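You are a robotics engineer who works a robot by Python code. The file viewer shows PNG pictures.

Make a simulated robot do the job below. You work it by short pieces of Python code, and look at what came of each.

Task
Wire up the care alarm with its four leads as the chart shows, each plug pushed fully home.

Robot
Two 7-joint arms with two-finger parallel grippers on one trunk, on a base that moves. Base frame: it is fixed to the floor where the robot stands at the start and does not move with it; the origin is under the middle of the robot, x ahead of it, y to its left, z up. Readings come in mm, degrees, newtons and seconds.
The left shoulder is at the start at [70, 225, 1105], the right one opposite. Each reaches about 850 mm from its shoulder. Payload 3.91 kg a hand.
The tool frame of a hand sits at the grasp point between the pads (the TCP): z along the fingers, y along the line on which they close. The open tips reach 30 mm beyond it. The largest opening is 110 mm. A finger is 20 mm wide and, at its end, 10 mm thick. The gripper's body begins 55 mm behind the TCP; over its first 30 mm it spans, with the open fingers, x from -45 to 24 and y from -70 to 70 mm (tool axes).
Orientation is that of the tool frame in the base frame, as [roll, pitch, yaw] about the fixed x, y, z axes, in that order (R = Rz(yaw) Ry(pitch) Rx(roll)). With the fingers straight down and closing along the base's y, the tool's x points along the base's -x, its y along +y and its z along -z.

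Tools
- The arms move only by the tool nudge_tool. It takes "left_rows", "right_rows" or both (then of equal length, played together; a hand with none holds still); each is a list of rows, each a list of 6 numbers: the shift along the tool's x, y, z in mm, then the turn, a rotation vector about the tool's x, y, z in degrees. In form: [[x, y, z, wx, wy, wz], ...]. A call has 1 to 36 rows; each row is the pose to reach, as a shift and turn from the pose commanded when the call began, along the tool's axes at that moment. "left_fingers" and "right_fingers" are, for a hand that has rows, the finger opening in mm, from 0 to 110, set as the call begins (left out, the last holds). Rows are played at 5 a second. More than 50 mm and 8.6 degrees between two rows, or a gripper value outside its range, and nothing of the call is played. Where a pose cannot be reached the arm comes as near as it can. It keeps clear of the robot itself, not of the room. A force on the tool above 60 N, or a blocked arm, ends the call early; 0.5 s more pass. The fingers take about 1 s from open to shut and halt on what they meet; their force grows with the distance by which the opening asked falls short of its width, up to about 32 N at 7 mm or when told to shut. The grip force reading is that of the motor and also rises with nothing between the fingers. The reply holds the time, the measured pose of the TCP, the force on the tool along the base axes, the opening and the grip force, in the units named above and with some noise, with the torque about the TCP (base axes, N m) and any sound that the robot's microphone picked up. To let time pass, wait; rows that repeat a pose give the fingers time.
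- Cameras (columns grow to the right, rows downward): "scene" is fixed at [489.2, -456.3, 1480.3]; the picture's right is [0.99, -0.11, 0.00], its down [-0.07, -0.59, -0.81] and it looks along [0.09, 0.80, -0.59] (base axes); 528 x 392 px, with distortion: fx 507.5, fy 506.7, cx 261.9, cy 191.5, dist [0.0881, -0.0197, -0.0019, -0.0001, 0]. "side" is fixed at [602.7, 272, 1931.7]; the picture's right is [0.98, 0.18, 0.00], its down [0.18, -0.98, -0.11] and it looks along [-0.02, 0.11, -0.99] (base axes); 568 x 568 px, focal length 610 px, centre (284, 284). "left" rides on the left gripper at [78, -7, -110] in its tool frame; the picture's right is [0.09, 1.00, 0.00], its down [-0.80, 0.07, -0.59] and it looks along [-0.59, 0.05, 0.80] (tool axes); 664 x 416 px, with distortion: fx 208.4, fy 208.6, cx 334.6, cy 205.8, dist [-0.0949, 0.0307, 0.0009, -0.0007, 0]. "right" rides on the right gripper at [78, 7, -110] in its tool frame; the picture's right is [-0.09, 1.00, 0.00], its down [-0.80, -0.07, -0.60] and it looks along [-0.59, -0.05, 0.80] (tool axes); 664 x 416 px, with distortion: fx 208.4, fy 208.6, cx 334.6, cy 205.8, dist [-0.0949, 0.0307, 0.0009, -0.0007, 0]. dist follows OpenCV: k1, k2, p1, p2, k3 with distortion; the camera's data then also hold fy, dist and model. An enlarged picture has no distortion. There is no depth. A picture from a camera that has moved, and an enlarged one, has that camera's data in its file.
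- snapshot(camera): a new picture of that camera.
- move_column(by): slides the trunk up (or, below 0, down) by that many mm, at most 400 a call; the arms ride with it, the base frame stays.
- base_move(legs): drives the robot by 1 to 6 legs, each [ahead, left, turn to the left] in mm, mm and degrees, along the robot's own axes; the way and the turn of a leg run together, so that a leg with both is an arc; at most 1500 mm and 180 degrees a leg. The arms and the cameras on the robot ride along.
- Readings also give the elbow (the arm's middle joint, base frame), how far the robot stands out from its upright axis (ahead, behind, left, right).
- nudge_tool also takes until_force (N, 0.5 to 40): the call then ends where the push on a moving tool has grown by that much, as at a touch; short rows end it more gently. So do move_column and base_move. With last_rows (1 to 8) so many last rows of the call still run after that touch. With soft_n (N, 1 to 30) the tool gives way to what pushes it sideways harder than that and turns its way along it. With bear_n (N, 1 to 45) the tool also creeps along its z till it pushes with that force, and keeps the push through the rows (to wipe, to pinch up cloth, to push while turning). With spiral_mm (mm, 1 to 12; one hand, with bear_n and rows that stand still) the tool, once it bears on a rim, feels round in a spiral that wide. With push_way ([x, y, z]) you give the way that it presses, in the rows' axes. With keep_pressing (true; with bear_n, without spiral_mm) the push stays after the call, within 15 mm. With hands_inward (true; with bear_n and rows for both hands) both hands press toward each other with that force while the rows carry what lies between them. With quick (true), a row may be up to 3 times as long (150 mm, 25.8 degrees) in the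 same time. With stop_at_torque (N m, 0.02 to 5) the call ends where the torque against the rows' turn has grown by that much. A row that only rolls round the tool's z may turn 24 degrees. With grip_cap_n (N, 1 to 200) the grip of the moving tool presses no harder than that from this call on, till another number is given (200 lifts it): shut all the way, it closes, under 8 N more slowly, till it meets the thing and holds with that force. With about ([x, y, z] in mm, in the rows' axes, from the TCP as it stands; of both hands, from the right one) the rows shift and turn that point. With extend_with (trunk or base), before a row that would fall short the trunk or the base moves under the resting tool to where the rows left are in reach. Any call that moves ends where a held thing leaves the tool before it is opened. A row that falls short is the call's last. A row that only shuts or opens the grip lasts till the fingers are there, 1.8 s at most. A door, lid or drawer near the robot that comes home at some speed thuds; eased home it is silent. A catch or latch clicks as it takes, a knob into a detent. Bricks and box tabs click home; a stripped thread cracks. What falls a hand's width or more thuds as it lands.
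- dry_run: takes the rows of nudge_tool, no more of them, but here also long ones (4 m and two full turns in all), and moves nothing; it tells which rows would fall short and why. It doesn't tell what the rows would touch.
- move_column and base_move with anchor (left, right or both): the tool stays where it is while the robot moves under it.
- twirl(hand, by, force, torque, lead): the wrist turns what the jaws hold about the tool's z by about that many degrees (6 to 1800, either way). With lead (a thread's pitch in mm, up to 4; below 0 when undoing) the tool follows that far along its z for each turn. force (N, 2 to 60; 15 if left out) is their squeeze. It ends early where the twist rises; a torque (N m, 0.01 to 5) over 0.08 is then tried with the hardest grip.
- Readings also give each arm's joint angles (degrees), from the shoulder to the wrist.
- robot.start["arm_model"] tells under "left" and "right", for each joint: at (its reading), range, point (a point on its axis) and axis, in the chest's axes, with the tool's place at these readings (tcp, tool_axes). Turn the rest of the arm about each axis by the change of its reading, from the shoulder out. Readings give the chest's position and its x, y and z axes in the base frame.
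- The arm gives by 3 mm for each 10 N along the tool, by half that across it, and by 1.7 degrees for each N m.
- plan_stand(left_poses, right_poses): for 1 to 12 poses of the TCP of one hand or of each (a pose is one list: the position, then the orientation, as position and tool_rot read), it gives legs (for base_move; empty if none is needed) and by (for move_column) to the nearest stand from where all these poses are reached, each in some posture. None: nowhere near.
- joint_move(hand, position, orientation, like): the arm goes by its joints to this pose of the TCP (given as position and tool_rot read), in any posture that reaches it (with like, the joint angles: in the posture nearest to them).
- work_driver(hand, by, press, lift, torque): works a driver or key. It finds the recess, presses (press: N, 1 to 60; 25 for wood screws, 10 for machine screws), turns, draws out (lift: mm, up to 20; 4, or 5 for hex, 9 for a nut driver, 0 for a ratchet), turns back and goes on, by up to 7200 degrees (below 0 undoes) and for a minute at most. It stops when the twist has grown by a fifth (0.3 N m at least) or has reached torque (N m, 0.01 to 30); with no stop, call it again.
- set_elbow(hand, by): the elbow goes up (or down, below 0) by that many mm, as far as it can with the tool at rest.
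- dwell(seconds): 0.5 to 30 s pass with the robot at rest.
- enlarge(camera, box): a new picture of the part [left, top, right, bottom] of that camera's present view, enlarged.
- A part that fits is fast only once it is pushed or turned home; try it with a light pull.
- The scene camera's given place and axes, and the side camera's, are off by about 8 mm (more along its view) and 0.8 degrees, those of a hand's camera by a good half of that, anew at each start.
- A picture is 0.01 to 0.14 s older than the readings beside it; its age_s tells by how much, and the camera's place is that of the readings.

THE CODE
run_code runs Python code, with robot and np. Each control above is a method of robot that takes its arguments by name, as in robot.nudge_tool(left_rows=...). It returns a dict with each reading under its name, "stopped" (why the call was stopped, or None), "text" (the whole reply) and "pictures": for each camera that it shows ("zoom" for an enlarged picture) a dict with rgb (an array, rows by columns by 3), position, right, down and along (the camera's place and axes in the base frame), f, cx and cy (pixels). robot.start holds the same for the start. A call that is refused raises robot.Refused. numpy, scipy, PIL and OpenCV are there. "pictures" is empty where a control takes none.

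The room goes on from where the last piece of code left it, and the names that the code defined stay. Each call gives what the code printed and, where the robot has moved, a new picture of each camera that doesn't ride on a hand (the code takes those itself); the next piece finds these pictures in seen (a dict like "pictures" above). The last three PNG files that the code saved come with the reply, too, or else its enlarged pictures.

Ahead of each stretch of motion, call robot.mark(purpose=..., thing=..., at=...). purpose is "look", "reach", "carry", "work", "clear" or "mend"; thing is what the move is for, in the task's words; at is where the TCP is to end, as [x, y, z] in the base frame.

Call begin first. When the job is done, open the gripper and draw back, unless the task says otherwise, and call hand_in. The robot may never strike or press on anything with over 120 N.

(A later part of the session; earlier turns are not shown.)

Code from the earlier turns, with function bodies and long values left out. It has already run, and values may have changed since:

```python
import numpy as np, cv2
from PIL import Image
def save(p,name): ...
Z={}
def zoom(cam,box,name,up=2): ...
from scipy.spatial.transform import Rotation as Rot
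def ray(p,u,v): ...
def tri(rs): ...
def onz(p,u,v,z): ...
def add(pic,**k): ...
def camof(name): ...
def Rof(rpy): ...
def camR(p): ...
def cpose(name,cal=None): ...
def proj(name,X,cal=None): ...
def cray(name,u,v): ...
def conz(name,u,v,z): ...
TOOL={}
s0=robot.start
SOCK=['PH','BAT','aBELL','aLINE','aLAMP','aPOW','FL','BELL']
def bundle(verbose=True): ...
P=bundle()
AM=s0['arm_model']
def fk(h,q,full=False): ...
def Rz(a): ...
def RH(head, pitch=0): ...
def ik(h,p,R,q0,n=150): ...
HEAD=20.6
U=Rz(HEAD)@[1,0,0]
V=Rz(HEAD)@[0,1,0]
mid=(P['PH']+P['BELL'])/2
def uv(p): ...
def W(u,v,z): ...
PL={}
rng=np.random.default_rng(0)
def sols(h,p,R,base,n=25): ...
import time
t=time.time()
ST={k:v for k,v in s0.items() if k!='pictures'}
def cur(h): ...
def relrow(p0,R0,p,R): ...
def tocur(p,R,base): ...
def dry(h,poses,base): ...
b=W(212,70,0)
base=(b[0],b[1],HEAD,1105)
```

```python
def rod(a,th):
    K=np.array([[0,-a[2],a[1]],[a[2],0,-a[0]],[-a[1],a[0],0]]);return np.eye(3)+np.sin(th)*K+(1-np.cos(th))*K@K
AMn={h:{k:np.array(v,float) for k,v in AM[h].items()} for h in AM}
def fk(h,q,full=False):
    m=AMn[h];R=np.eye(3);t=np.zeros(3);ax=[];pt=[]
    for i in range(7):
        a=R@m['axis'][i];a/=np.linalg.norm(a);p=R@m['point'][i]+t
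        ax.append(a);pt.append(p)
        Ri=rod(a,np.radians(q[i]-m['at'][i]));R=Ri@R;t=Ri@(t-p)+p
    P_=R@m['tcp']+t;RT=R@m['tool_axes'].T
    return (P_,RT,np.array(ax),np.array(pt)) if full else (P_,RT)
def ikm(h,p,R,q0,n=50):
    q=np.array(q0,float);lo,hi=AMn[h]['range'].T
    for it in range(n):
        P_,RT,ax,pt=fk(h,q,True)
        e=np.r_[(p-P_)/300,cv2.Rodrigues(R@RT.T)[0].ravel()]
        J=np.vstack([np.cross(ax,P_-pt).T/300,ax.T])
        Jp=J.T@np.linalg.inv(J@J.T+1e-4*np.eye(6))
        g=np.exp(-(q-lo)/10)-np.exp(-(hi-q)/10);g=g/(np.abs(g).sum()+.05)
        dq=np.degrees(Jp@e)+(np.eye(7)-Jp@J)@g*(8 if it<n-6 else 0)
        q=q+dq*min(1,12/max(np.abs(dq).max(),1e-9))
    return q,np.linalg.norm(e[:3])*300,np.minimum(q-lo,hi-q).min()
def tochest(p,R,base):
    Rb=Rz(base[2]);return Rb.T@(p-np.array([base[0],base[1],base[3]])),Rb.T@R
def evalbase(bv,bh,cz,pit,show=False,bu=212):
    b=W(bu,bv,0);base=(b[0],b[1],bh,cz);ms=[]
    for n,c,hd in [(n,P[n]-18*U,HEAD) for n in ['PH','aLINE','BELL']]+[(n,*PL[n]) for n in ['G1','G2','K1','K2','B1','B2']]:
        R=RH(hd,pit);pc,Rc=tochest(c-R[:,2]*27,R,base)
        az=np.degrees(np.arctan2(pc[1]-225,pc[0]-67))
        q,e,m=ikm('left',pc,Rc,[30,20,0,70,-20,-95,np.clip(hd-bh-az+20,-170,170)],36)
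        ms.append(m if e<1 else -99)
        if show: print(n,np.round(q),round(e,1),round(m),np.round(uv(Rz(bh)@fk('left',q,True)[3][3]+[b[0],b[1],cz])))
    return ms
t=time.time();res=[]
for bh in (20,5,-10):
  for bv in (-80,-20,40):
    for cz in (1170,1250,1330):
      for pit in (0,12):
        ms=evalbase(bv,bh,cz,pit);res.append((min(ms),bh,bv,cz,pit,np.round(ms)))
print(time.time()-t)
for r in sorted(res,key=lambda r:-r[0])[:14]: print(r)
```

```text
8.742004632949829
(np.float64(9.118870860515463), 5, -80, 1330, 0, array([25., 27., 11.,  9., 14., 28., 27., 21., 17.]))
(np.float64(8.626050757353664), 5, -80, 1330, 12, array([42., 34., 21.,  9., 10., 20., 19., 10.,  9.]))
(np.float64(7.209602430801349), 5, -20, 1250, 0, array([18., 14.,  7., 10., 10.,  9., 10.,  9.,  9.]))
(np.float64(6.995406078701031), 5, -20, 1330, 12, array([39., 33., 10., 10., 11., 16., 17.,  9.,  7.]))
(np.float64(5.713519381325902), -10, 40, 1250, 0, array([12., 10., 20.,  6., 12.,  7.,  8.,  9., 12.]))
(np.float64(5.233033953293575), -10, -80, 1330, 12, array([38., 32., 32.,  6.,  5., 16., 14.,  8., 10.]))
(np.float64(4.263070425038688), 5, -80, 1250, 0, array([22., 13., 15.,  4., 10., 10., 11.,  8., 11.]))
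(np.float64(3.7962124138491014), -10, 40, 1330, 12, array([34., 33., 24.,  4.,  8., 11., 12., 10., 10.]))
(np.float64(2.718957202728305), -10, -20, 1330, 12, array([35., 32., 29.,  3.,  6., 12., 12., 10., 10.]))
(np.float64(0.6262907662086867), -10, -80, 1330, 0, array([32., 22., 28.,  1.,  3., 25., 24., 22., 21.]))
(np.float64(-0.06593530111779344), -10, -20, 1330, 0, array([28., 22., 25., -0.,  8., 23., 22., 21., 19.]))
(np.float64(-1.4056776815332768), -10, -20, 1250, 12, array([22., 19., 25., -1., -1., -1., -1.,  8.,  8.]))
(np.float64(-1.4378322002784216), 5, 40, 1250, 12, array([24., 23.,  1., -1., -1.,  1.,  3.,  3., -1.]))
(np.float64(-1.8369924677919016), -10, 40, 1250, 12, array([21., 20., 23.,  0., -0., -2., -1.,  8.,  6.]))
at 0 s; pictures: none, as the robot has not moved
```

```python
res=[]
for bh in (20,12,5):
  for bv in (-140,-110,-80,-50):
    for cz in (1290,1330,1370,1410):
      for pit in (0,8):
        ms=evalbase(bv,bh,cz,pit);res.append((round(float(min(ms)),1),bh,bv,cz,pit,np.round(ms)))
for r in sorted(res,key=lambda r:-r[0])[:12]: print(r)
evalbase(-80,5,1330,0,True);print()
r=sorted(res,key=lambda r:-r[0])[0];evalbase(r[2],r[1],r[3],r[4],True)
```

```text
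(13.7, 5, -110, 1370, 8, array([14., 37., 20., 15., 15., 32., 34., 17., 15.]))
(13.5, 5, -80, 1370, 8, array([29., 36., 15., 14., 15., 33., 32., 17., 15.]))
(11.5, 5, -140, 1330, 8, array([20., 33., 24., 11., 12., 29., 26., 14., 13.]))
(10.4, 12, -110, 1330, 8, array([21., 33., 13., 12., 13., 29., 27., 14., 10.]))
(10.4, 5, -110, 1330, 8, array([33., 33., 22., 10., 11., 25., 23., 14., 12.]))
(9.4, 5, -80, 1330, 8, array([39., 32., 19.,  9., 12., 22., 21., 14., 11.]))
(9.4, 5, -50, 1330, 8, array([38., 32., 14.,  9., 13., 20., 20., 13., 10.]))
(9.1, 5, -80, 1330, 0, array([25., 27., 11.,  9., 14., 28., 27., 21., 17.]))
(7.6, 5, -50, 1290, 8, array([30., 25., 16.,  8.,  8., 11., 12., 12.,  8.]))
(7.3, 5, -50, 1290, 0, array([27., 20., 11.,  7., 15., 17., 17., 15., 13.]))
(6.8, 5, -80, 1290, 8, array([32., 25., 19.,  7.,  8., 12., 12., 13., 10.]))
(6.5, 12, -80, 1290, 8, array([35., 28., 10.,  6.,  7., 15., 15., 12.,  7.]))
PH [ 41.  32.  30.  27.  -5. -77. -22.] 0.0 25 [ 552.  229. 1155.]
aLINE [ 30.  11.  17.  57. -24. -88.  19.] 0.0 27 [ 510.  132. 1086.]
BELL [ 57. -11.  -7.  13.  -2. -72.  31.] 0.0 11 [ 570.   -8. 1189.]
G1 [ -13.  -14.   42.  110.  -41.  -92. -151.] 0.0 9 [ 274.   73. 1040.]
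G2 [ -16.   -9.   24.  110.  -30.  -92. -144.] 0.0 14 [ 266.   97. 1039.]
K1 [  16.   18.   43.   64.  -53.  -87. -139.] 0.0 28 [ 452.  196. 1065.]
K2 [  17.   14.   34.   66.  -48.  -88. -135.] 0.0 27 [ 458.  171. 1062.]
B1 [ -2.  -1. -23.  95. -22. -94. -75.] 0.0 21 [ 342.  102. 1031.]
B2 [ 12.  -6. -24.  78. -24. -92. -71.] 0.0 17 [ 401.   57. 1043.]

PH [ 42.  34.  37.  16.  -1. -62. -33.] 0.0 14 [ 553.  213. 1205.]
aLINE [ 23.  14.  16.  58. -27. -75.  22.] 0.0 37 [ 484.  127. 1112.]
BELL [ 44.  -3. -19.  31. -19. -67.  50.] 0.0 20 [ 546.    7. 1170.]
G1 [  -5.   -8.   49.   95.  -49.  -96. -148.] 0.0 15 [ 319.   63. 1072.]
G2 [  -7.   -8.   34.   96.  -38.  -95. -145.] 0.0 15 [ 309.   62. 1072.]
K1 [  25.   31.   31.   36.  -50.  -78. -140.] 0.0 32 [ 497.  212. 1150.]
K2 [  27.   25.   28.   40.  -47.  -81. -136.] 0.0 34 [ 504.  180. 1140.]
B1 [ -5.  -6.  -8.  90. -30. -89. -82.] 0.0 17 [ 321.   55. 1072.]
B2 [  9.  -8. -11.  74. -33. -86. -75.] 0.0 15 [ 390.   27. 1081.]
at 0 s; pictures: none, as the robot has not moved
```

```python
zoom('left',[60,0,480,230],'l0_w')
zoom('right',[150,0,620,260],'r0_w')
zoom('scene',[100,220,330,392],'s_w')
```

```text
l0_w (830, 1328, 3) 307.0 431.9 352.6
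r0_w (830, 1328, 3) 275.8 261.3 316.1
s_w (786, 1056, 3) 1171.2 370.6 -65.5
at 0 s; pictures: l0_w.png, r0_w.png, s_w.png
```

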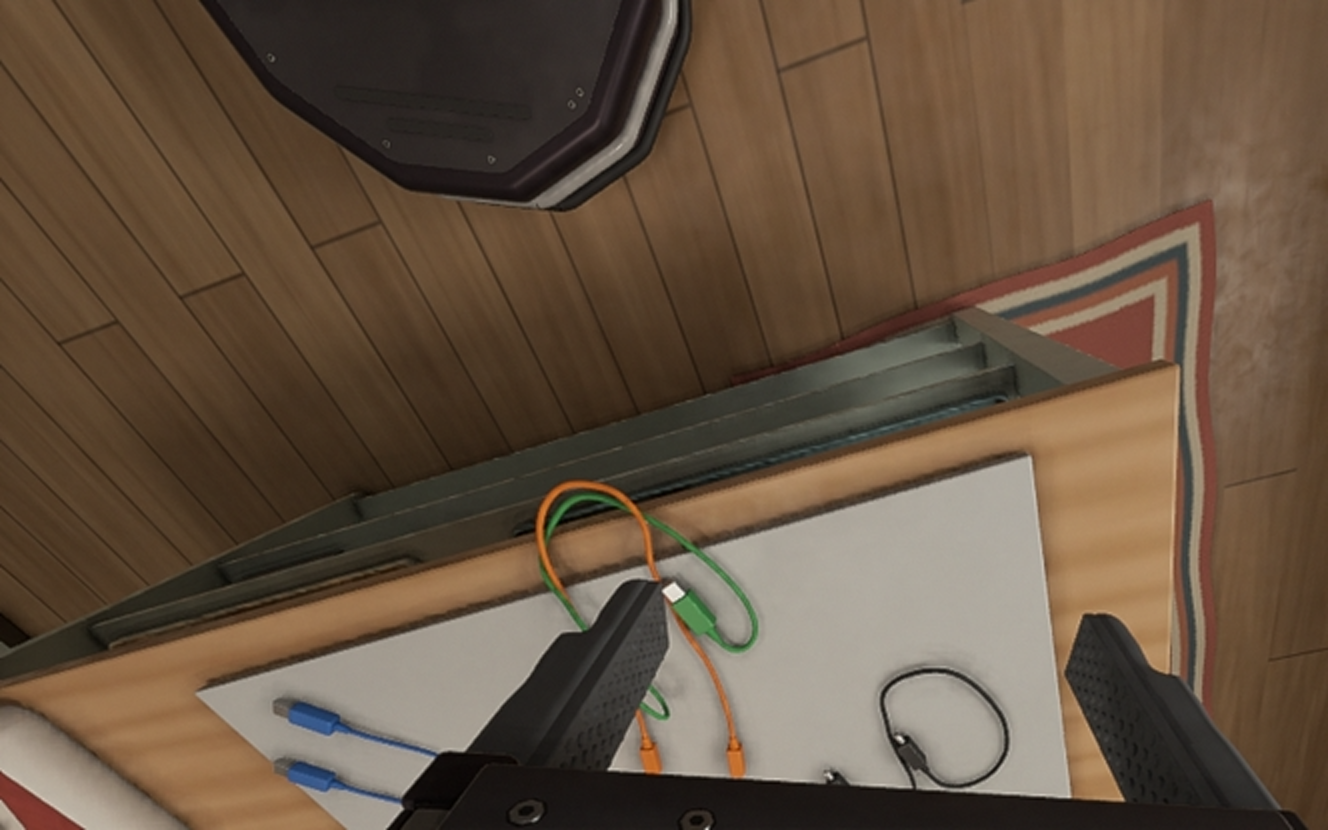

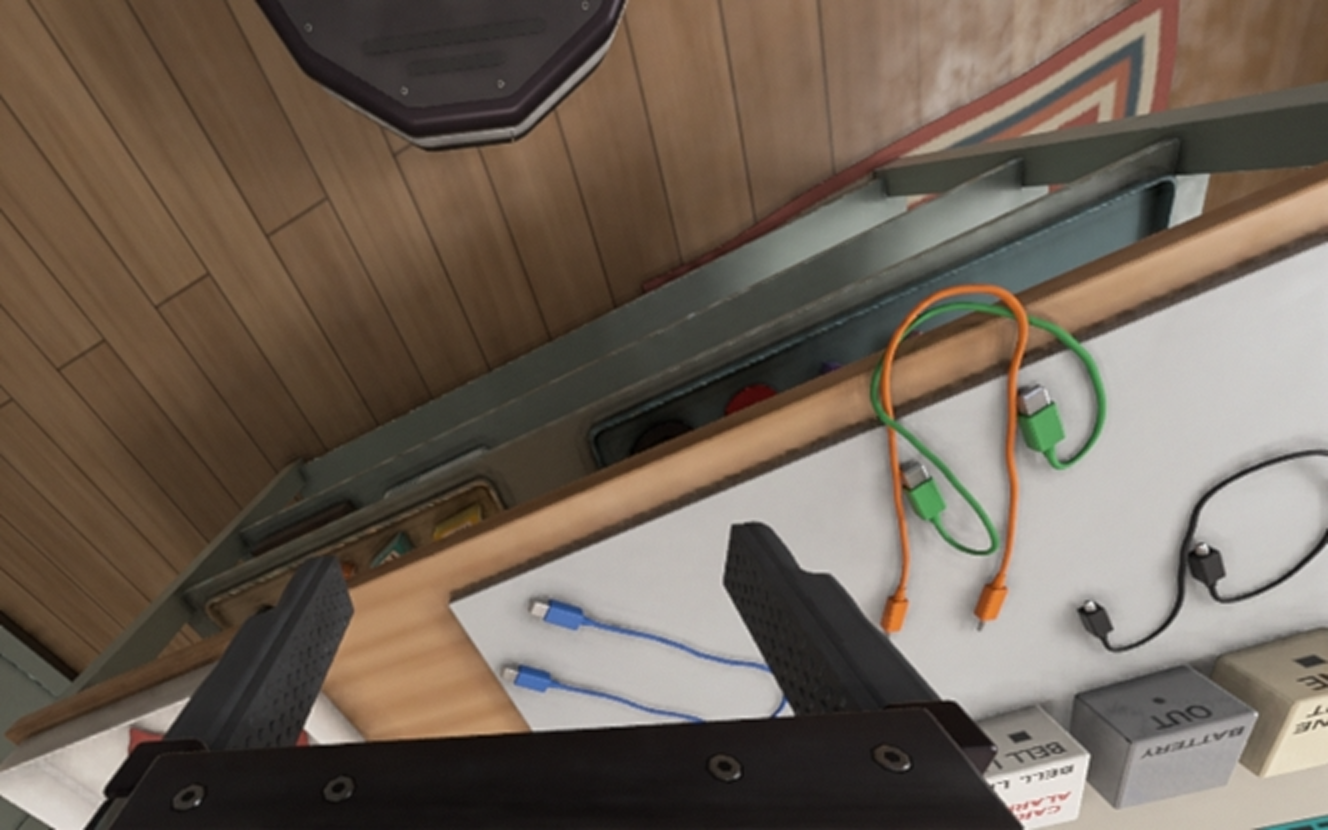

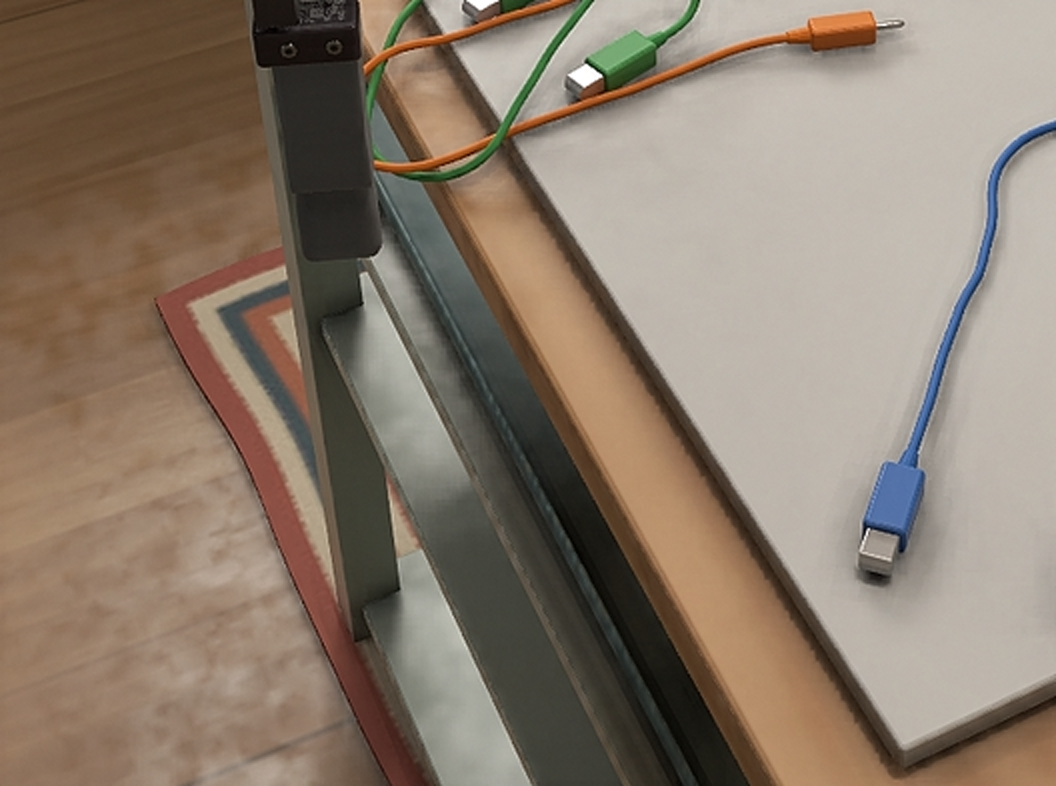

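```python
for nm,obs in dict(legL=[('l0_w',955,313),('r0_w',873,172),('s_w',356,640)],legR=[('l0_w',355,494),('r0_w',298,460)],baseA=[('l0_w',568,211),('r0_w',515,142)],screw=[('l0_w',491,160),('r0_w',501,84)],tcorner=[('l0_w',1177,366),('t_c',122,140)]).items():
    x,e=tri([cray(*o) for o in obs]);print(nm,x,uv(x),np.round(e,1))
print(uv(conz('r0_w',650,285,0)),uv(conz('r0_w',1150,2,0)))
print(uv(conz('r0_w',15,728,797)))
```

```text
legL [340.18 644.3   -1.16] [545.12 483.41  -1.16] [2.6 5.1 3.8]
legR [ 723.07 -452.27   20.35] [ 517.71 -677.76   20.35] [1.4 1.4]
baseA [259.01  56.72  64.94] [262.41 -38.04  64.94] [1.4 1.4]
screw [222.    46.73 250.09] [224.25 -34.37 250.09] [0.9 0.9]
tcorner [315.16 681.85 793.9 ] [534.92 527.37 793.9 ] [0.8 0.8]
[538.73  99.3    0.  ] [514.19 851.29   0.  ]
[ 508.72 -701.65  797.  ]
at 0 s; pictures: none, as the robot has not moved
```

```python
b=W(212,-80,0);base=(b[0],b[1],5,1340);print(base)
for c,dz in [(PL['O2'][0],110),(PL['O2'][0],250),(W(680,200,815),300)]:
    R=RH(PL['O2'][1]);pt=c+[0,0,dz]
    q1,e,m=ikm('left',*tochest(pt,R,base),[30,20,0,70,-20,-95,0]);print(np.round(q1),e,m)
    q0=np.array(ST['left_joint angles'])
    for s in np.linspace(0,1,7):
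        p,RT,ax,pts=fk('left',q0+(q1-q0)*s,True);w=lambda x:Rz(5)@x+[base[0],base[1],base[3]]
        print('  ',np.round(w(p)),np.round(w(pts[3])),np.round(RT[:,2],2))
p0,R0=cur('right')
for tgt,yaw in [((340,-150,1200),-50),((330,-170,1130),-50),((300,-200,1180),-60)]:
    r=robot.dry_run(right_rows=[relrow(p0,R0,np.array(tgt),RH(yaw))]);print(tgt,r['text'])
```

```text
(np.float64(226.59195344903853), np.float64(-0.29433339732108266), 5, 1340)
[   1.   -1.   14.  104.   -4. -105.  -11.] 4.582862941503293e-13 9.962066859851731
   [ 535.  526. 1334.] [ 255.  416. 1574.] [ 0.  0. -1.]
   [ 617.  555. 1232.] [ 259.  494. 1480.] [ 0.27  0.01 -0.96]
   [ 707.  545. 1165.] [ 266.  527. 1363.] [ 0.59  0.01 -0.81]
   [ 763.  533. 1126.] [ 275.  511. 1242.] [ 0.78  0.13 -0.61]
   [ 763.  525. 1074.] [ 284.  449. 1138.] [ 0.72  0.35 -0.6 ]
   [711. 474. 991.] [ 293.  350. 1067.] [ 0.42  0.37 -0.83]
   [635. 342. 925.] [ 300.  231. 1041.] [ 0.  0. -1.]
[  12.   -0.   15.  116.   -5. -128.  -11.] 1.6077746776921858e-13 -12.651902038824801
   [ 535.  526. 1334.] [ 255.  416. 1574.] [ 0.  0. -1.]
   [ 619.  556. 1240.] [ 255.  493. 1480.] [ 0.3   0.07 -0.95]
   [ 717.  542. 1198.] [ 264.  527. 1365.] [ 0.65  0.1  -0.75]
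   [ 772.  527. 1195.] [ 284.  512. 1246.] [ 0.82  0.26 -0.51]
   [ 763.  519. 1175.] [ 309.  452. 1145.] [ 0.72  0.49 -0.5 ]
   [ 708.  470. 1112.] [ 335.  356. 1076.] [ 0.4   0.47 -0.79]
   [ 635.  342. 1065.] [ 356.  239. 1052.] [-0.  0. -1.]
[  15.    3.   32.  123.   -8. -137.  -27.] 2.49399488080602e-13 -22.142376485533248
   [ 535.  526. 1334.] [ 255.  416. 1574.] [ 0.  0. -1.]
   [ 629.  549. 1260.] [ 253.  491. 1484.] [ 0.34  0.09 -0.94]
   [ 729.  536. 1255.] [ 263.  526. 1372.] [ 0.73  0.14 -0.67]
   [ 765.  543. 1291.] [ 283.  516. 1257.] [ 0.87  0.35 -0.35]
   [ 724.  571. 1282.] [ 311.  462. 1157.] [ 0.69  0.63 -0.35]
   [ 644.  548. 1196.] [ 341.  372. 1086.] [ 0.34  0.59 -0.73]
   [ 566.  426. 1115.] [ 365.  261. 1057.] [-0.  0. -1.]
(340, -150, 1200) right hand would fall short: row 1 (row 1: joint 1, 5 at its end (1 is at the shoulder); short by 46.0 mm and 8.0 degrees; the last pose is in reach with the trunk moved by 100.0 mm; with extend_with the robot looks for a place from which the rows are in reach)
(330, -170, 1130) every row is in reach
(300, -200, 1180) right hand would fall short: row 1 (row 1: joint 1, 5 at its end (1 is at the shoulder); short by 76.0 mm and 15.0 degrees; the last pose is in reach with the trunk moved by 50.0 mm; with extend_with the robot looks for a place from which the rows are in reach)
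at 0 s; pictures: scene, side
```

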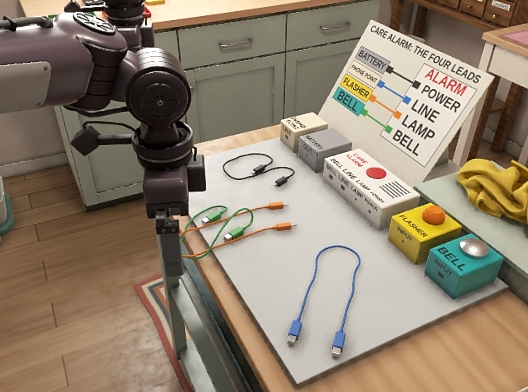

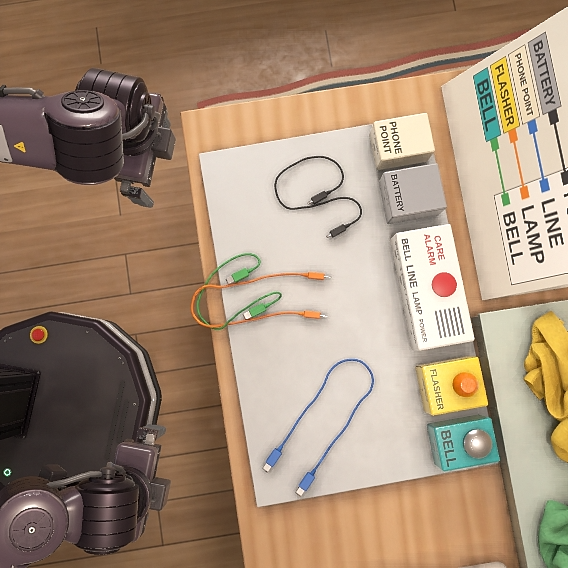

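```python
def upd(r,show=True,h='left'):
    for k,v in r.items():
        if k!='pictures': ST[k]=v
    if show:
        print('stop:',r['stopped'],'| t',r.get('clock'),'| uvz',uv(np.array(r[h+'_position'])),'rot',r[h+'_tool_rot'],'F',uv(np.array(r[h+'_contact_force'])),'w',r[h+'_width'],'g',r[h+'_grasp_force'],'q',r[h+'_joint angles'])
        extra={k:v for k,v in r.items() if k not in s0 and k!='pictures'}
        if extra: print('   ',extra)
    return r
g=PL['O2'][0]+[0,0,26]
robot.mark(purpose='reach',thing='orange lead, flasher-end plug',at=[float(x) for x in g])
r=upd(robot.move_column(by=235))
r=upd(robot.base_move(legs=[[226,-10,5]]))
print(r['text'])
```

```text
stop: None | t 3.4 | uvz [ 514.57  343.52 1330.3 ] rot [-179.8, -0.2, -180.0] F [-0.39 -1.03  0.  ] w 110.1 g 0.0 q [5.0, 141.2, -7.6, 95.1, -84.2, 50.7, 91.7]
stop: None | t 6.1 | uvz [ 692.38  309.27 1329.1 ] rot [-179.9, -0.2, -174.9] F [ 0.62 -0.34 -0.4 ] w 110.1 g 0.1 q [5.0, 141.3, -7.7, 95.0, -84.2, 50.7, 91.7]
clock: 6.1
left_position: [539.3, 533.1, 1329.1]
left_tool_rot: [-179.9, -0.2, -174.9]
left_contact_force: [0.7, -0.1, -0.4]
left_moment: [0.01, -0.02, -0.03]
left_width: 110.1
left_grasp_force: 0.1
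left_joint angles: [5.0, 141.3, -7.7, 95.0, -84.2, 50.7, 91.7]
left_elbow: [256.2, 418.8, 1571.1]
right_position: [658.1, 105.2, 1307.7]
right_tool_rot: [-179.9, -0.2, -174.8]
right_contact_force: [-0.1, -0.7, 0.4]
right_moment: [-0.03, 0.01, 0.0]
right_width: 110.2
right_grasp_force: 0.1
right_joint angles: [153.1, -5.5, -125.8, 87.4, -47.2, 64.3, -172.1]
right_elbow: [457.2, -158.1, 1597.3]
trunk travel left (down, up): [-833.0, 107.0]
robot x, y, heading: [224.1, 4.2, 5.4]
stands out: [485.0, 265.0, 573.0, 283.0]
chest position: [230.8, 5.1, 1338.8]
chest axes: [[0.9959, 0.0902, -0.0038], [-0.0902, 0.9959, -0.0024], [0.0036, 0.0028, 1.0]]
at 6 s; pictures: scene, side
```

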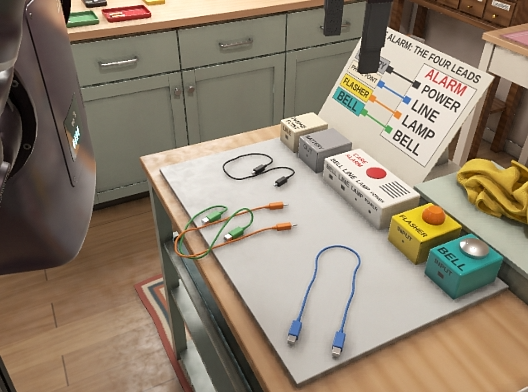

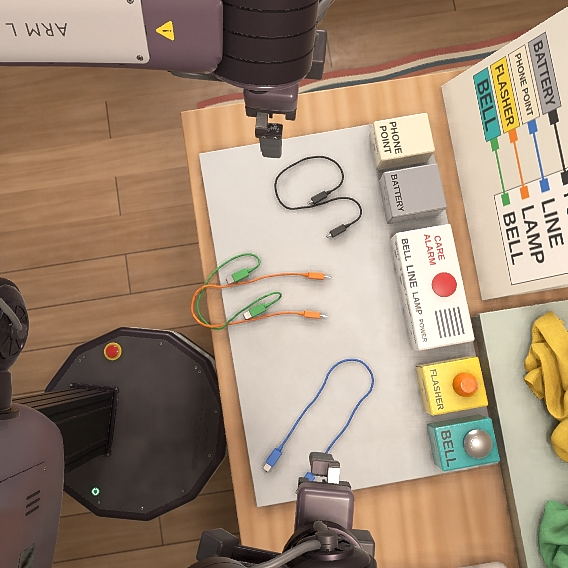

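```python
from scipy.interpolate import PchipInterpolator
def path(h,wps,vmax=40,wmax=7.8,start=None,ease=True):
    """wps: list of (p,head,pitch); smooth rows from the present pose; head unwrapped by the caller"""
    p0,R0=start or cur(h)
    xd=-R0[:,0];h0=np.degrees(np.arctan2(xd[1],xd[0]));pi0=np.degrees(np.arcsin(xd[2]))
    h0+=360*np.round((HD.get(h,h0)-h0)/360)
    K=np.array([np.r_[p0,h0,pi0]]+[np.r_[w[0],w[1],w[2] if len(w)>2 else 0] for w in wps])
    cost=lambda D:np.maximum(np.linalg.norm(D[:,:3],axis=1)/vmax,np.linalg.norm(D[:,3:],axis=1)/wmax)
    s=np.r_[0,np.cumsum(cost(np.diff(K,axis=0))+1e-6)]
    f=PchipInterpolator(s,K) if len(K)>2 else (lambda x:K[0]+np.outer(x/s[-1],K[1]-K[0]))
    ss=np.linspace(0,s[-1],600);Q=f(ss);a=np.r_[0,np.cumsum(cost(np.diff(Q,axis=0)))]
    L=a[-1];n=int(np.ceil(L+(1.3 if ease else 0)));n=max(n,1)
    w=np.ones(n)
    if ease and n>=3: w[0]=.55;w[-1]=.3
    if ease and n>=5: w[-2]=.75
    while L/w.sum()>1.06: w=np.insert(w,1,1)
    tt=np.cumsum(w)/w.sum()*L
    out=f(np.interp(tt,a,ss))
    return [relrow(p0,R0,k[:3],RH(k[3],k[4])) for k in out],out
HD={}
def go(h,wps,fingers=None,vmax=40,check=True,**kw):
    rows,out=path(h,wps,vmax)
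    assert len(rows)<=36,len(rows)
    if check:
        d=robot.dry_run(**{h+'_rows':rows})['text']
        if 'every row' not in d: print('NOT RUN',d);return None
    a={h+'_rows':rows}
    if fingers is not None: a[h+'_fingers']=fingers
    r=robot.nudge_tool(**a,**kw);HD[h]=out[-1][3]
    return upd(r,h=h)
def L(x): return [round(float(a),1) for a in x]
tg=np.array([640,-110,1370.])
robot.mark(purpose='clear',thing='right hand, out of the way',at=L(tg))
r=go('right',[(tg,-40,20)])
```

```text
stop: None | t 8.8 | uvz [ 559.26 -329.97 1369.8 ] rot [-179.9, 20.0, 140.1] F [-0.48 -0.14  0.2 ] w 110.2 g 0.0 q [170.3, 19.6, -127.0, 113.2, -78.3, 49.6, -154.9]
    {"right joints allow a turn about the tool's z of": [320.0, -10.0]}
at 9 s; pictures: scene, side
```

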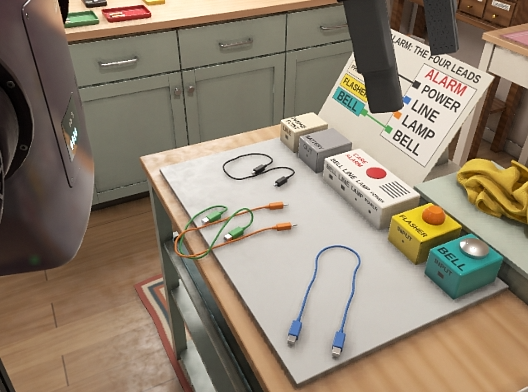

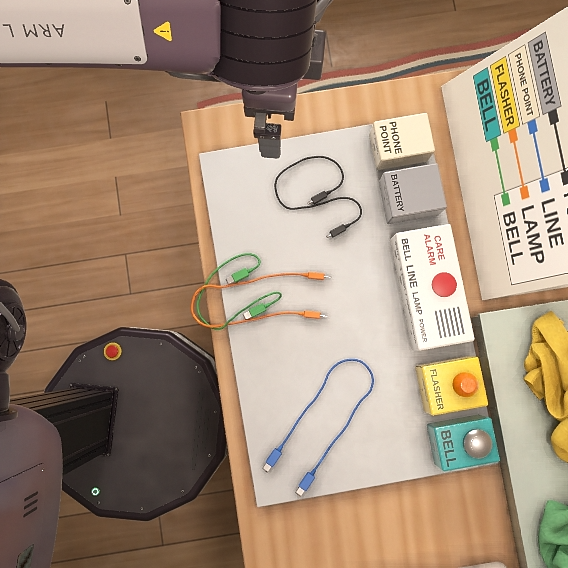

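```python
_z=zoom
def zoom(cam,box,name,up=2,quiet=True):
    p=robot.enlarge(camera=cam,box=[int(b) for b in box])['pictures']['zoom']
    Z[name]=p;p['up']=up
    im=np.asarray(p['rgb']).astype(np.uint8)
    if up!=1: im=cv2.resize(im,None,fx=up,fy=up,interpolation=cv2.INTER_CUBIC)
    p['im']=im
    Image.fromarray(im).save(name+'.png')
    if cam in('left','right'): TOOL[name]=cur(cam)
    return p
def mount(name):
    t,R=TOOL[name];p=Z[name];return R.T@(np.array(p['position'])-t),Rot.from_matrix(R.T@camR(p)).as_rotvec(degrees=True)
zoom('left',[215,130,400,245],'l1')
print(mount('l0'),mount('l1'))
base=(229,5,5.2,1339)
pt=PL['O2'][0]+[-10,5,125];R=RH(PL['O2'][1])
q1,e,m=ikm('left',*tochest(pt,R,base),[30,20,0,70,-20,-95,0]);print(q1,e,m)
robot.mark(purpose='reach',thing='orange lead, flasher-end plug',at=L(g))
try:
    r=upd(robot.joint_move(hand='left',position=L(pt),orientation=L(Rot.from_matrix(R).as_euler('xyz',degrees=True)),like=L(q1)))
    zoom('left',[180,60,490,254],'l2');print(mount('l2'))
except robot.Refused as e: print('refused',e)
```

```text
(array([  78.39,   -8.09, -110.25]), array([-29.36, -27.01,  81.82])) (array([  77.  ,   -7.45, -109.93]), array([-29.3 , -27.14,  81.97]))
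[  -0.1    -1.03   14.04  107.85   -2.95 -107.73  -12.02] 3.26540580689313e-13 7.265587006684683
refused it found no way there; nothing moved
at 9 s; pictures: scene, side, l1.png
```

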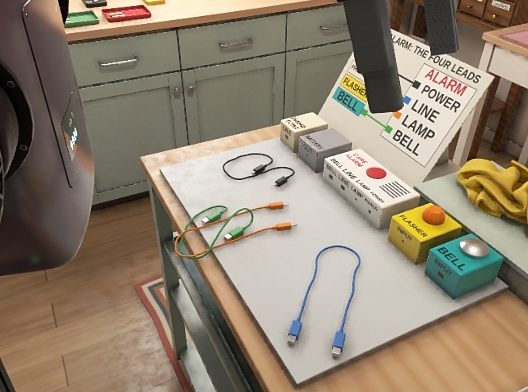

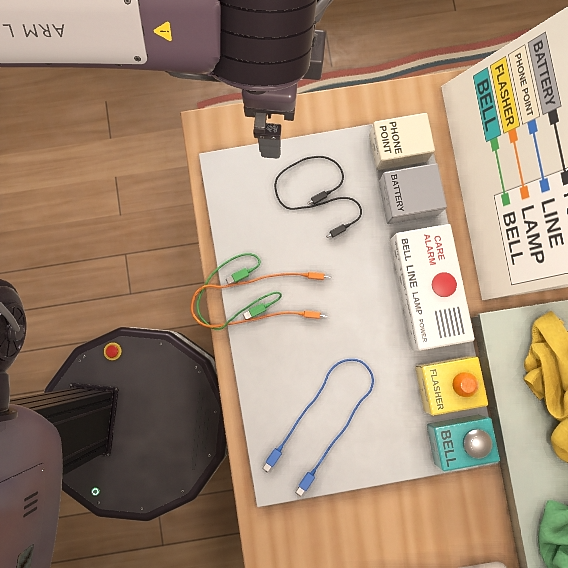

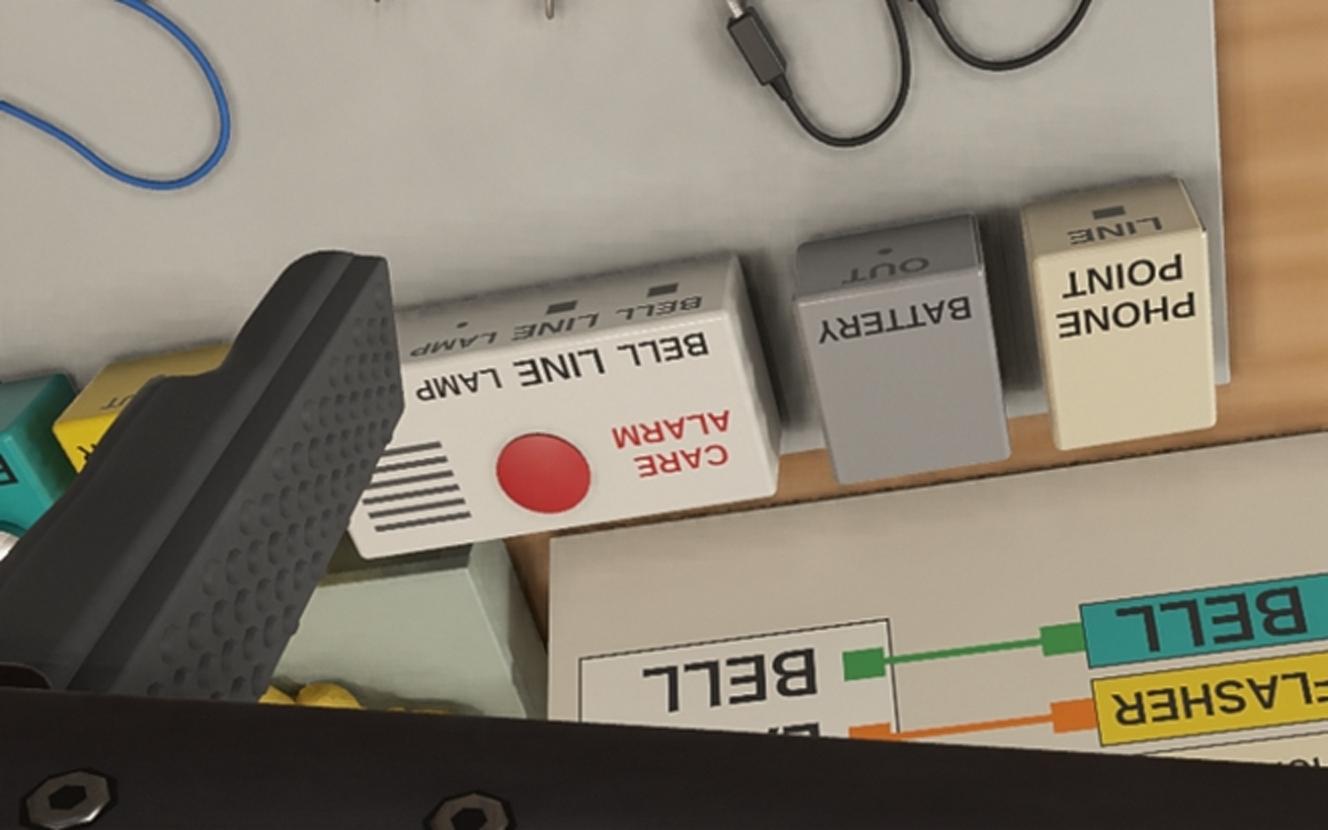

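```python
add('l1',PH=(1109,212.5),BAT=(884,252),aBELL=(662.5,290),aLINE=(562.5,307),aLAMP=(461.5,325),O1t=(549,12))
zoom('left',[250,40,435,156],'l1b')
q0=np.array(ST['left_joint angles'])
def dev(q0,q1):
    ps=np.array([fk('left',q0+(q1-q0)*s)[0] for s in np.linspace(0,1,15)]);d=ps[-1]-ps[0];d/=np.linalg.norm(d)
    return np.linalg.norm(np.cross(ps-ps[0],d),axis=1).max(),ps[:,2].min()-ps[-1,2]
for pt,pit in [((635,350,940),0),((660,400,960),0),((660,400,980),15),((680,420,1000),20),((700,430,1020),25),((650,380,980),25)]:
    R=RH(PL['O2'][1],pit);pc,Rc=tochest(np.array(pt,float),R,base)
    qa,e,m=ikm('left',pc,Rc,[30,20,0,70,-20,-95,0])
    qb,e2,a=ik('left',pc,Rc,[0,50,0,90,-60,-70,30])
    print(pt,pit,np.round(qa),np.round(dev(q0,qa)),'|',np.round(qb),round(e2),np.round(dev(q0,qb)))
```

```text
(635, 350, 940) 0 [   2.   -1.   14.  106.   -4. -108.  -12.] [209.   0.] | [  15.  -17.   40.  100.  -64. -115.   23.] 0 [181.   0.]
(660, 400, 960) 0 [  10.    1.   21.   99.   -7. -110.  -15.] [217.   0.] | [  21.   -9.   41.   94.  -55. -115.   14.] 0 [193.   0.]
(660, 400, 980) 15 [  5.  -6.  26. 110.  -4. -99. -23.] [200.   0.] | [  24.  -17.   54.  103.  -76. -108.   20.] 0 [163.   0.]
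(680, 420, 1000) 20 [ 10.  -7.  31. 109.  -8. -97. -24.] [200.   0.] | [  28.  -15.   57.  101.  -78. -106.   20.] 0 [160.   0.]
(700, 430, 1020) 25 [ 14.  -9.  34. 108. -12. -95. -24.] [196.   0.] | [  31.  -14.   58.  100.  -80. -102.   21.] 0 [154.   0.]
(650, 380, 980) 25 [  0. -16.  31. 118. -14. -89. -21.] [183.   0.] | [ 16. -20.  53. 111. -83. -94.  27.] 0 [133.   0.]
at 9 s; pictures: l1b.png
```

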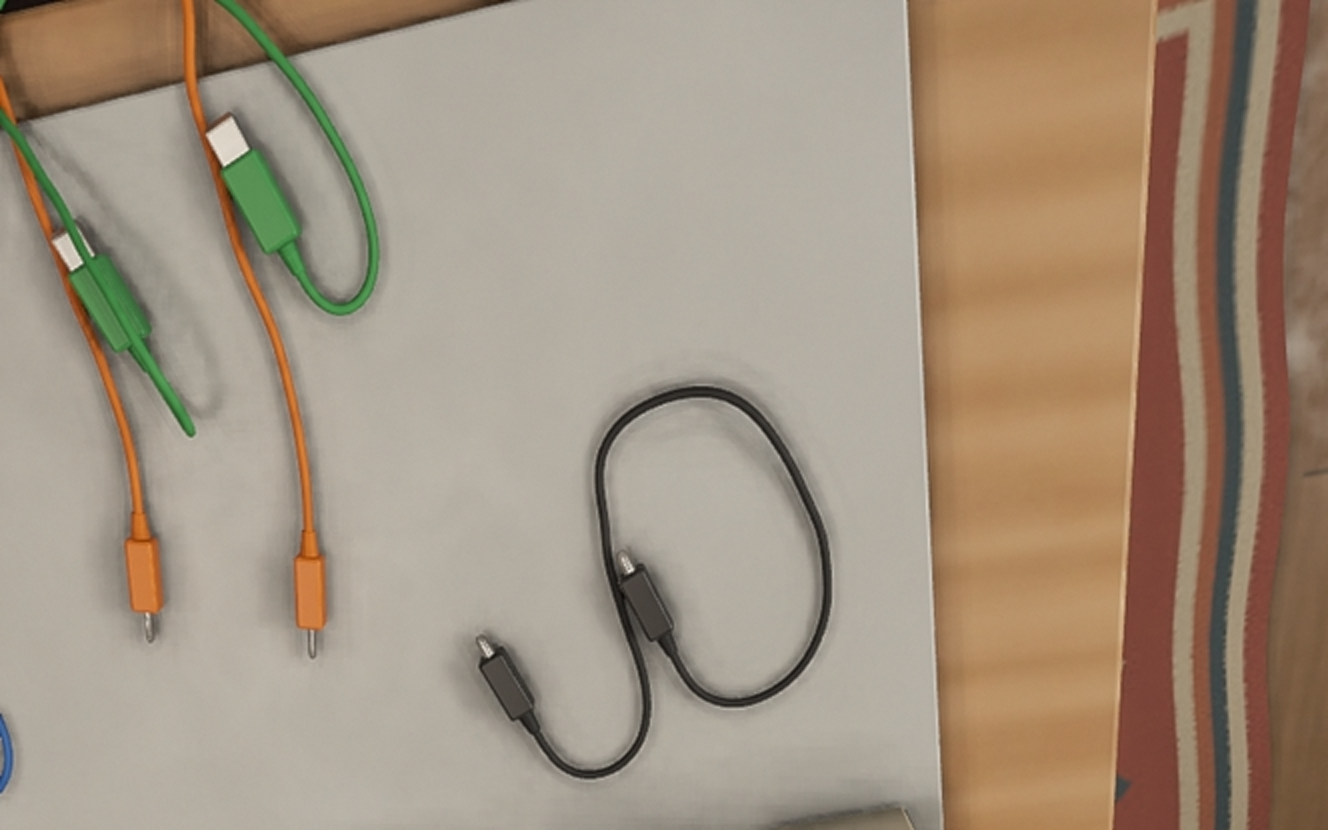

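```python
add('l1b',O1t=(312,653),O2t=(150,637),O1r=(308,534),O2r=(139,516),K1t=(624,557),K2t=(482,641),G1a=(233,117),G1b=(209,131),G1c=(249,151),G1d=(225,165))
pt=np.array([635,355,950.]);R=RH(PL['O2'][1],15);pc,Rc=tochest(pt,R,base)
qb,e2,a=ik('left',pc,Rc,[0,5,25,110,-40,-100,5]);print(qb,e2,dev(q0,qb))
try:
    r=upd(robot.joint_move(hand='left',position=L(pt),orientation=L(Rot.from_matrix(R).as_euler('xyz',degrees=True)),like=L(qb)))
    zoom('left',[180,50,490,244],'l2');print(mount('l2'))
except robot.Refused as e: print('refused',e)
```

```text
[ -0.26 -13.04  30.05 113.52 -36.63 -95.14   3.44] 0.011123490184420482 (np.float64(160.35520629488005), np.float64(0.0))
refused it found no way there; nothing moved
at 9 s; pictures: scene, side
```

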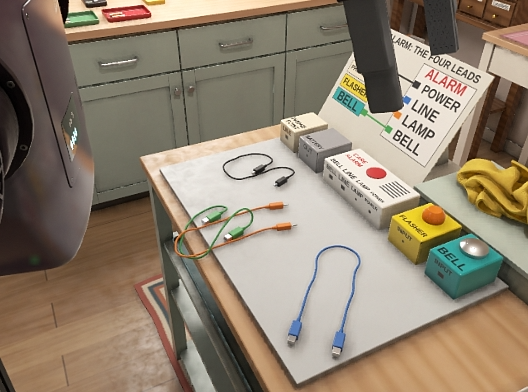

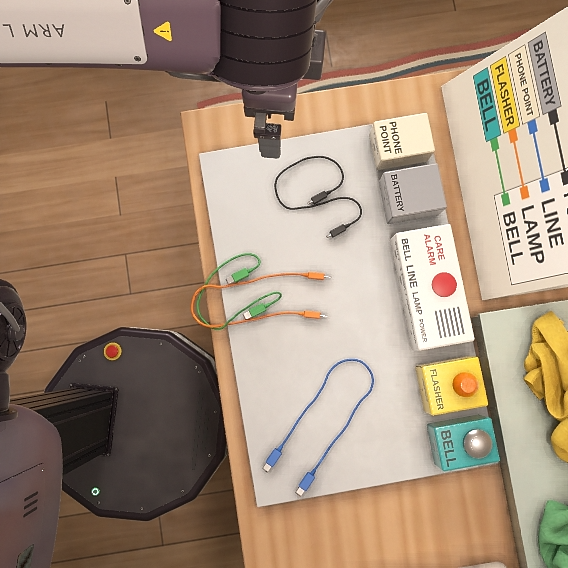

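```python
def dryp(h,poses):
    p0,R0=cur(h)
    return robot.dry_run(**{h+'_rows':[relrow(p0,R0,p,R) for p,R in poses]})['text']
hd=PL['O2'][1]
print(dryp('left',[(pt,RH(hd,15))]))
print(dryp('left',[(pt,RH(hd,0)),(g,RH(hd))]))
for n in SOCK:
    print(n,dryp('left',[(pt,RH(hd,0)),(g,RH(hd)),(g+[0,0,60],RH(hd)),(P[n]-18*U+[0,0,26],RH(HEAD))]))
```

```text
every row is in reach
left hand would fall short: row 2 (row 2: joint 1, 2 at its end (1 is at the shoulder); short by 69.0 mm and 0.0 degrees; another posture of the arm reaches the last pose; with extend_with the robot looks for a place from which the rows are in reach)
PH left hand would fall short: row 2, 3, 4 (row 2: joint 1, 2 at its end (1 is at the shoulder); short by 69.0 mm and 0.0 degrees; another posture of the arm reaches the last pose; with extend_with the robot looks for a place from which the rows are in reach)
BAT left hand would fall short: row 2, 3, 4 (row 2: joint 1, 2 at its end (1 is at the shoulder); short by 69.0 mm and 0.0 degrees; another posture of the arm reaches the last pose; with extend_with the robot looks for a place from which the rows are in reach)
aBELL left hand would fall short: row 2, 3, 4 (row 2: joint 1, 2 at its end (1 is at the shoulder); short by 69.0 mm and 0.0 degrees; another posture of the arm reaches the last pose; with extend_with the robot looks for a place from which the rows are in reach)
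aLINE left hand would fall short: row 2, 3, 4 (row 2: joint 1, 2 at its end (1 is at the shoulder); short by 69.0 mm and 0.0 degrees; another posture of the arm reaches the last pose; with extend_with the robot looks for a place from which the rows are in reach)
aLAMP left hand would fall short: row 2, 3, 4 (row 2: joint 1, 2 at its end (1 is at the shoulder); short by 69.0 mm and 0.0 degrees; another posture of the arm reaches the last pose; with extend_with the robot looks for a place from which the rows are in reach)
aPOW left hand would fall short: row 2, 3, 4 (row 2: joint 1, 2 at its end (1 is at the shoulder); short by 69.0 mm and 0.0 degrees; another posture of the arm reaches the last pose; with extend_with the robot looks for a place from which the rows are in reach)
FL left hand would fall short: row 2, 3, 4 (row 2: joint 1, 2 at its end (1 is at the shoulder); short by 69.0 mm and 0.0 degrees; another posture of the arm reaches the last pose; with extend_with the robot looks for a place from which the rows are in reach)
BELL left hand would fall short: row 2, 3, 4 (row 2: joint 1, 2 at its end (1 is at the shoulder); short by 69.0 mm and 0.0 degrees; another posture of the arm reaches the last pose; with extend_with the robot looks for a place from which the rows are in reach)
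at 9 s; pictures: scene, side
```

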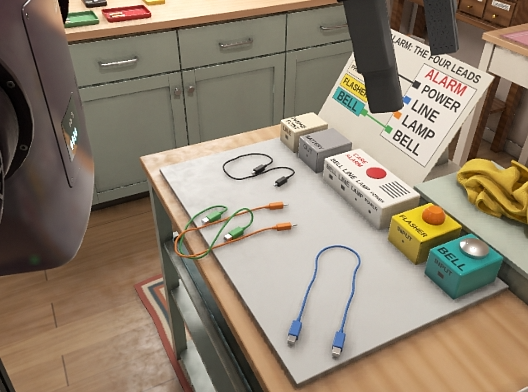

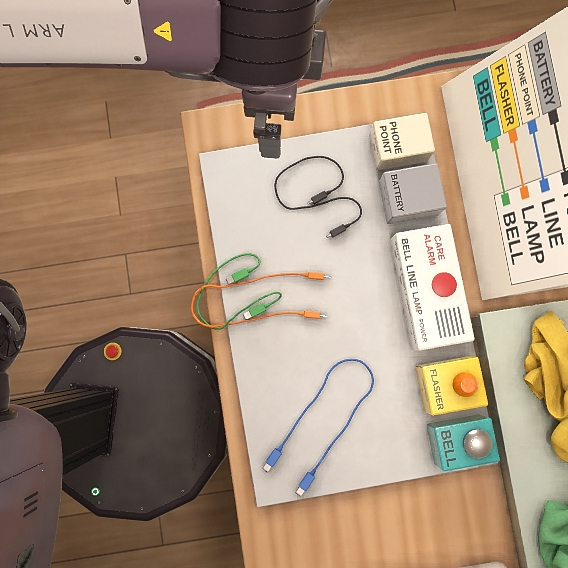

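```python
def world(q):
    p,RT,ax,pts=fk('left',q,True);w=lambda x:Rz(base[2])@x+[base[0],base[1],base[3]]
    return w(p),Rz(base[2])@RT,w(pts[3])
cands=[]
for pt,pit in [((640,380,930),10),((670,410,960),20),((700,440,990),30),((730,470,1020),40)]:
    R=RH(hd,pit);pc,Rc=tochest(np.array(pt,float),R,base)
    for seed in ([0,10,10,95,-15,-80,0],[0,40,0,90,-50,-60,20]):
        q,e,a=ik('left',pc,Rc,seed);print(pt,pit,np.round(q),round(e,1),np.round(dev(q0,q)))
        cands.append((pt,R,q))
for pt,R,q in cands:
    try:
        r=upd(robot.joint_move(hand='left',position=L(pt),orientation=L(Rot.from_matrix(R).as_euler('xyz',degrees=True)),like=L(q)))
        print('went',pt);zoom('left',[180,50,490,244],'l2');print(mount('l2'));break
    except robot.Refused as e: print('refused',pt,e)
```

```text
(640, 380, 930) 10 [  1.  -7.  27. 107. -22. -97.  -7.] 0.1 [187.   0.]
(640, 380, 930) 10 [  17.  -15.   49.   99.  -82. -105.   31.] 0.0 [155.   0.]
(670, 410, 960) 20 [  7. -10.  35. 107. -25. -91. -12.] 0.0 [183.   0.]
(670, 410, 960) 20 [ 20. -11.  51.  99. -84. -96.  32.] 0.0 [137.   0.]
(700, 440, 990) 30 [ 15. -13.  44. 106. -30. -86. -16.] 0.0 [185.   0.]
(700, 440, 990) 30 [  9.  19.  28.  97. -84. -64.  60.] 0.0 [63.  0.]
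(730, 470, 1020) 40 [ 23. -13.  53. 102. -37. -80. -17.] 0.0 [188.   0.]
(730, 470, 1020) 40 [  8.  23.  28.  97. -69. -54.  49.] 0.0 [51.  0.]
refused (640, 380, 930) it found no way there; nothing moved
refused (640, 380, 930) it found no way there; nothing moved
stop: None | t 15.1 | uvz [771.8  148.23 960.3 ] rot [179.9, 19.9, -175.8] F [-0.13 -0.06  0.1 ] w 110.1 g 0.1 q [7.7, -10.5, 36.0, 107.7, -27.4, -91.9, -10.9]
went (670, 410, 960)
(array([  78.94,   -7.44, -110.27]), array([-29.41, -26.92,  81.84]))
at 15 s; pictures: scene, side, l2.png
```

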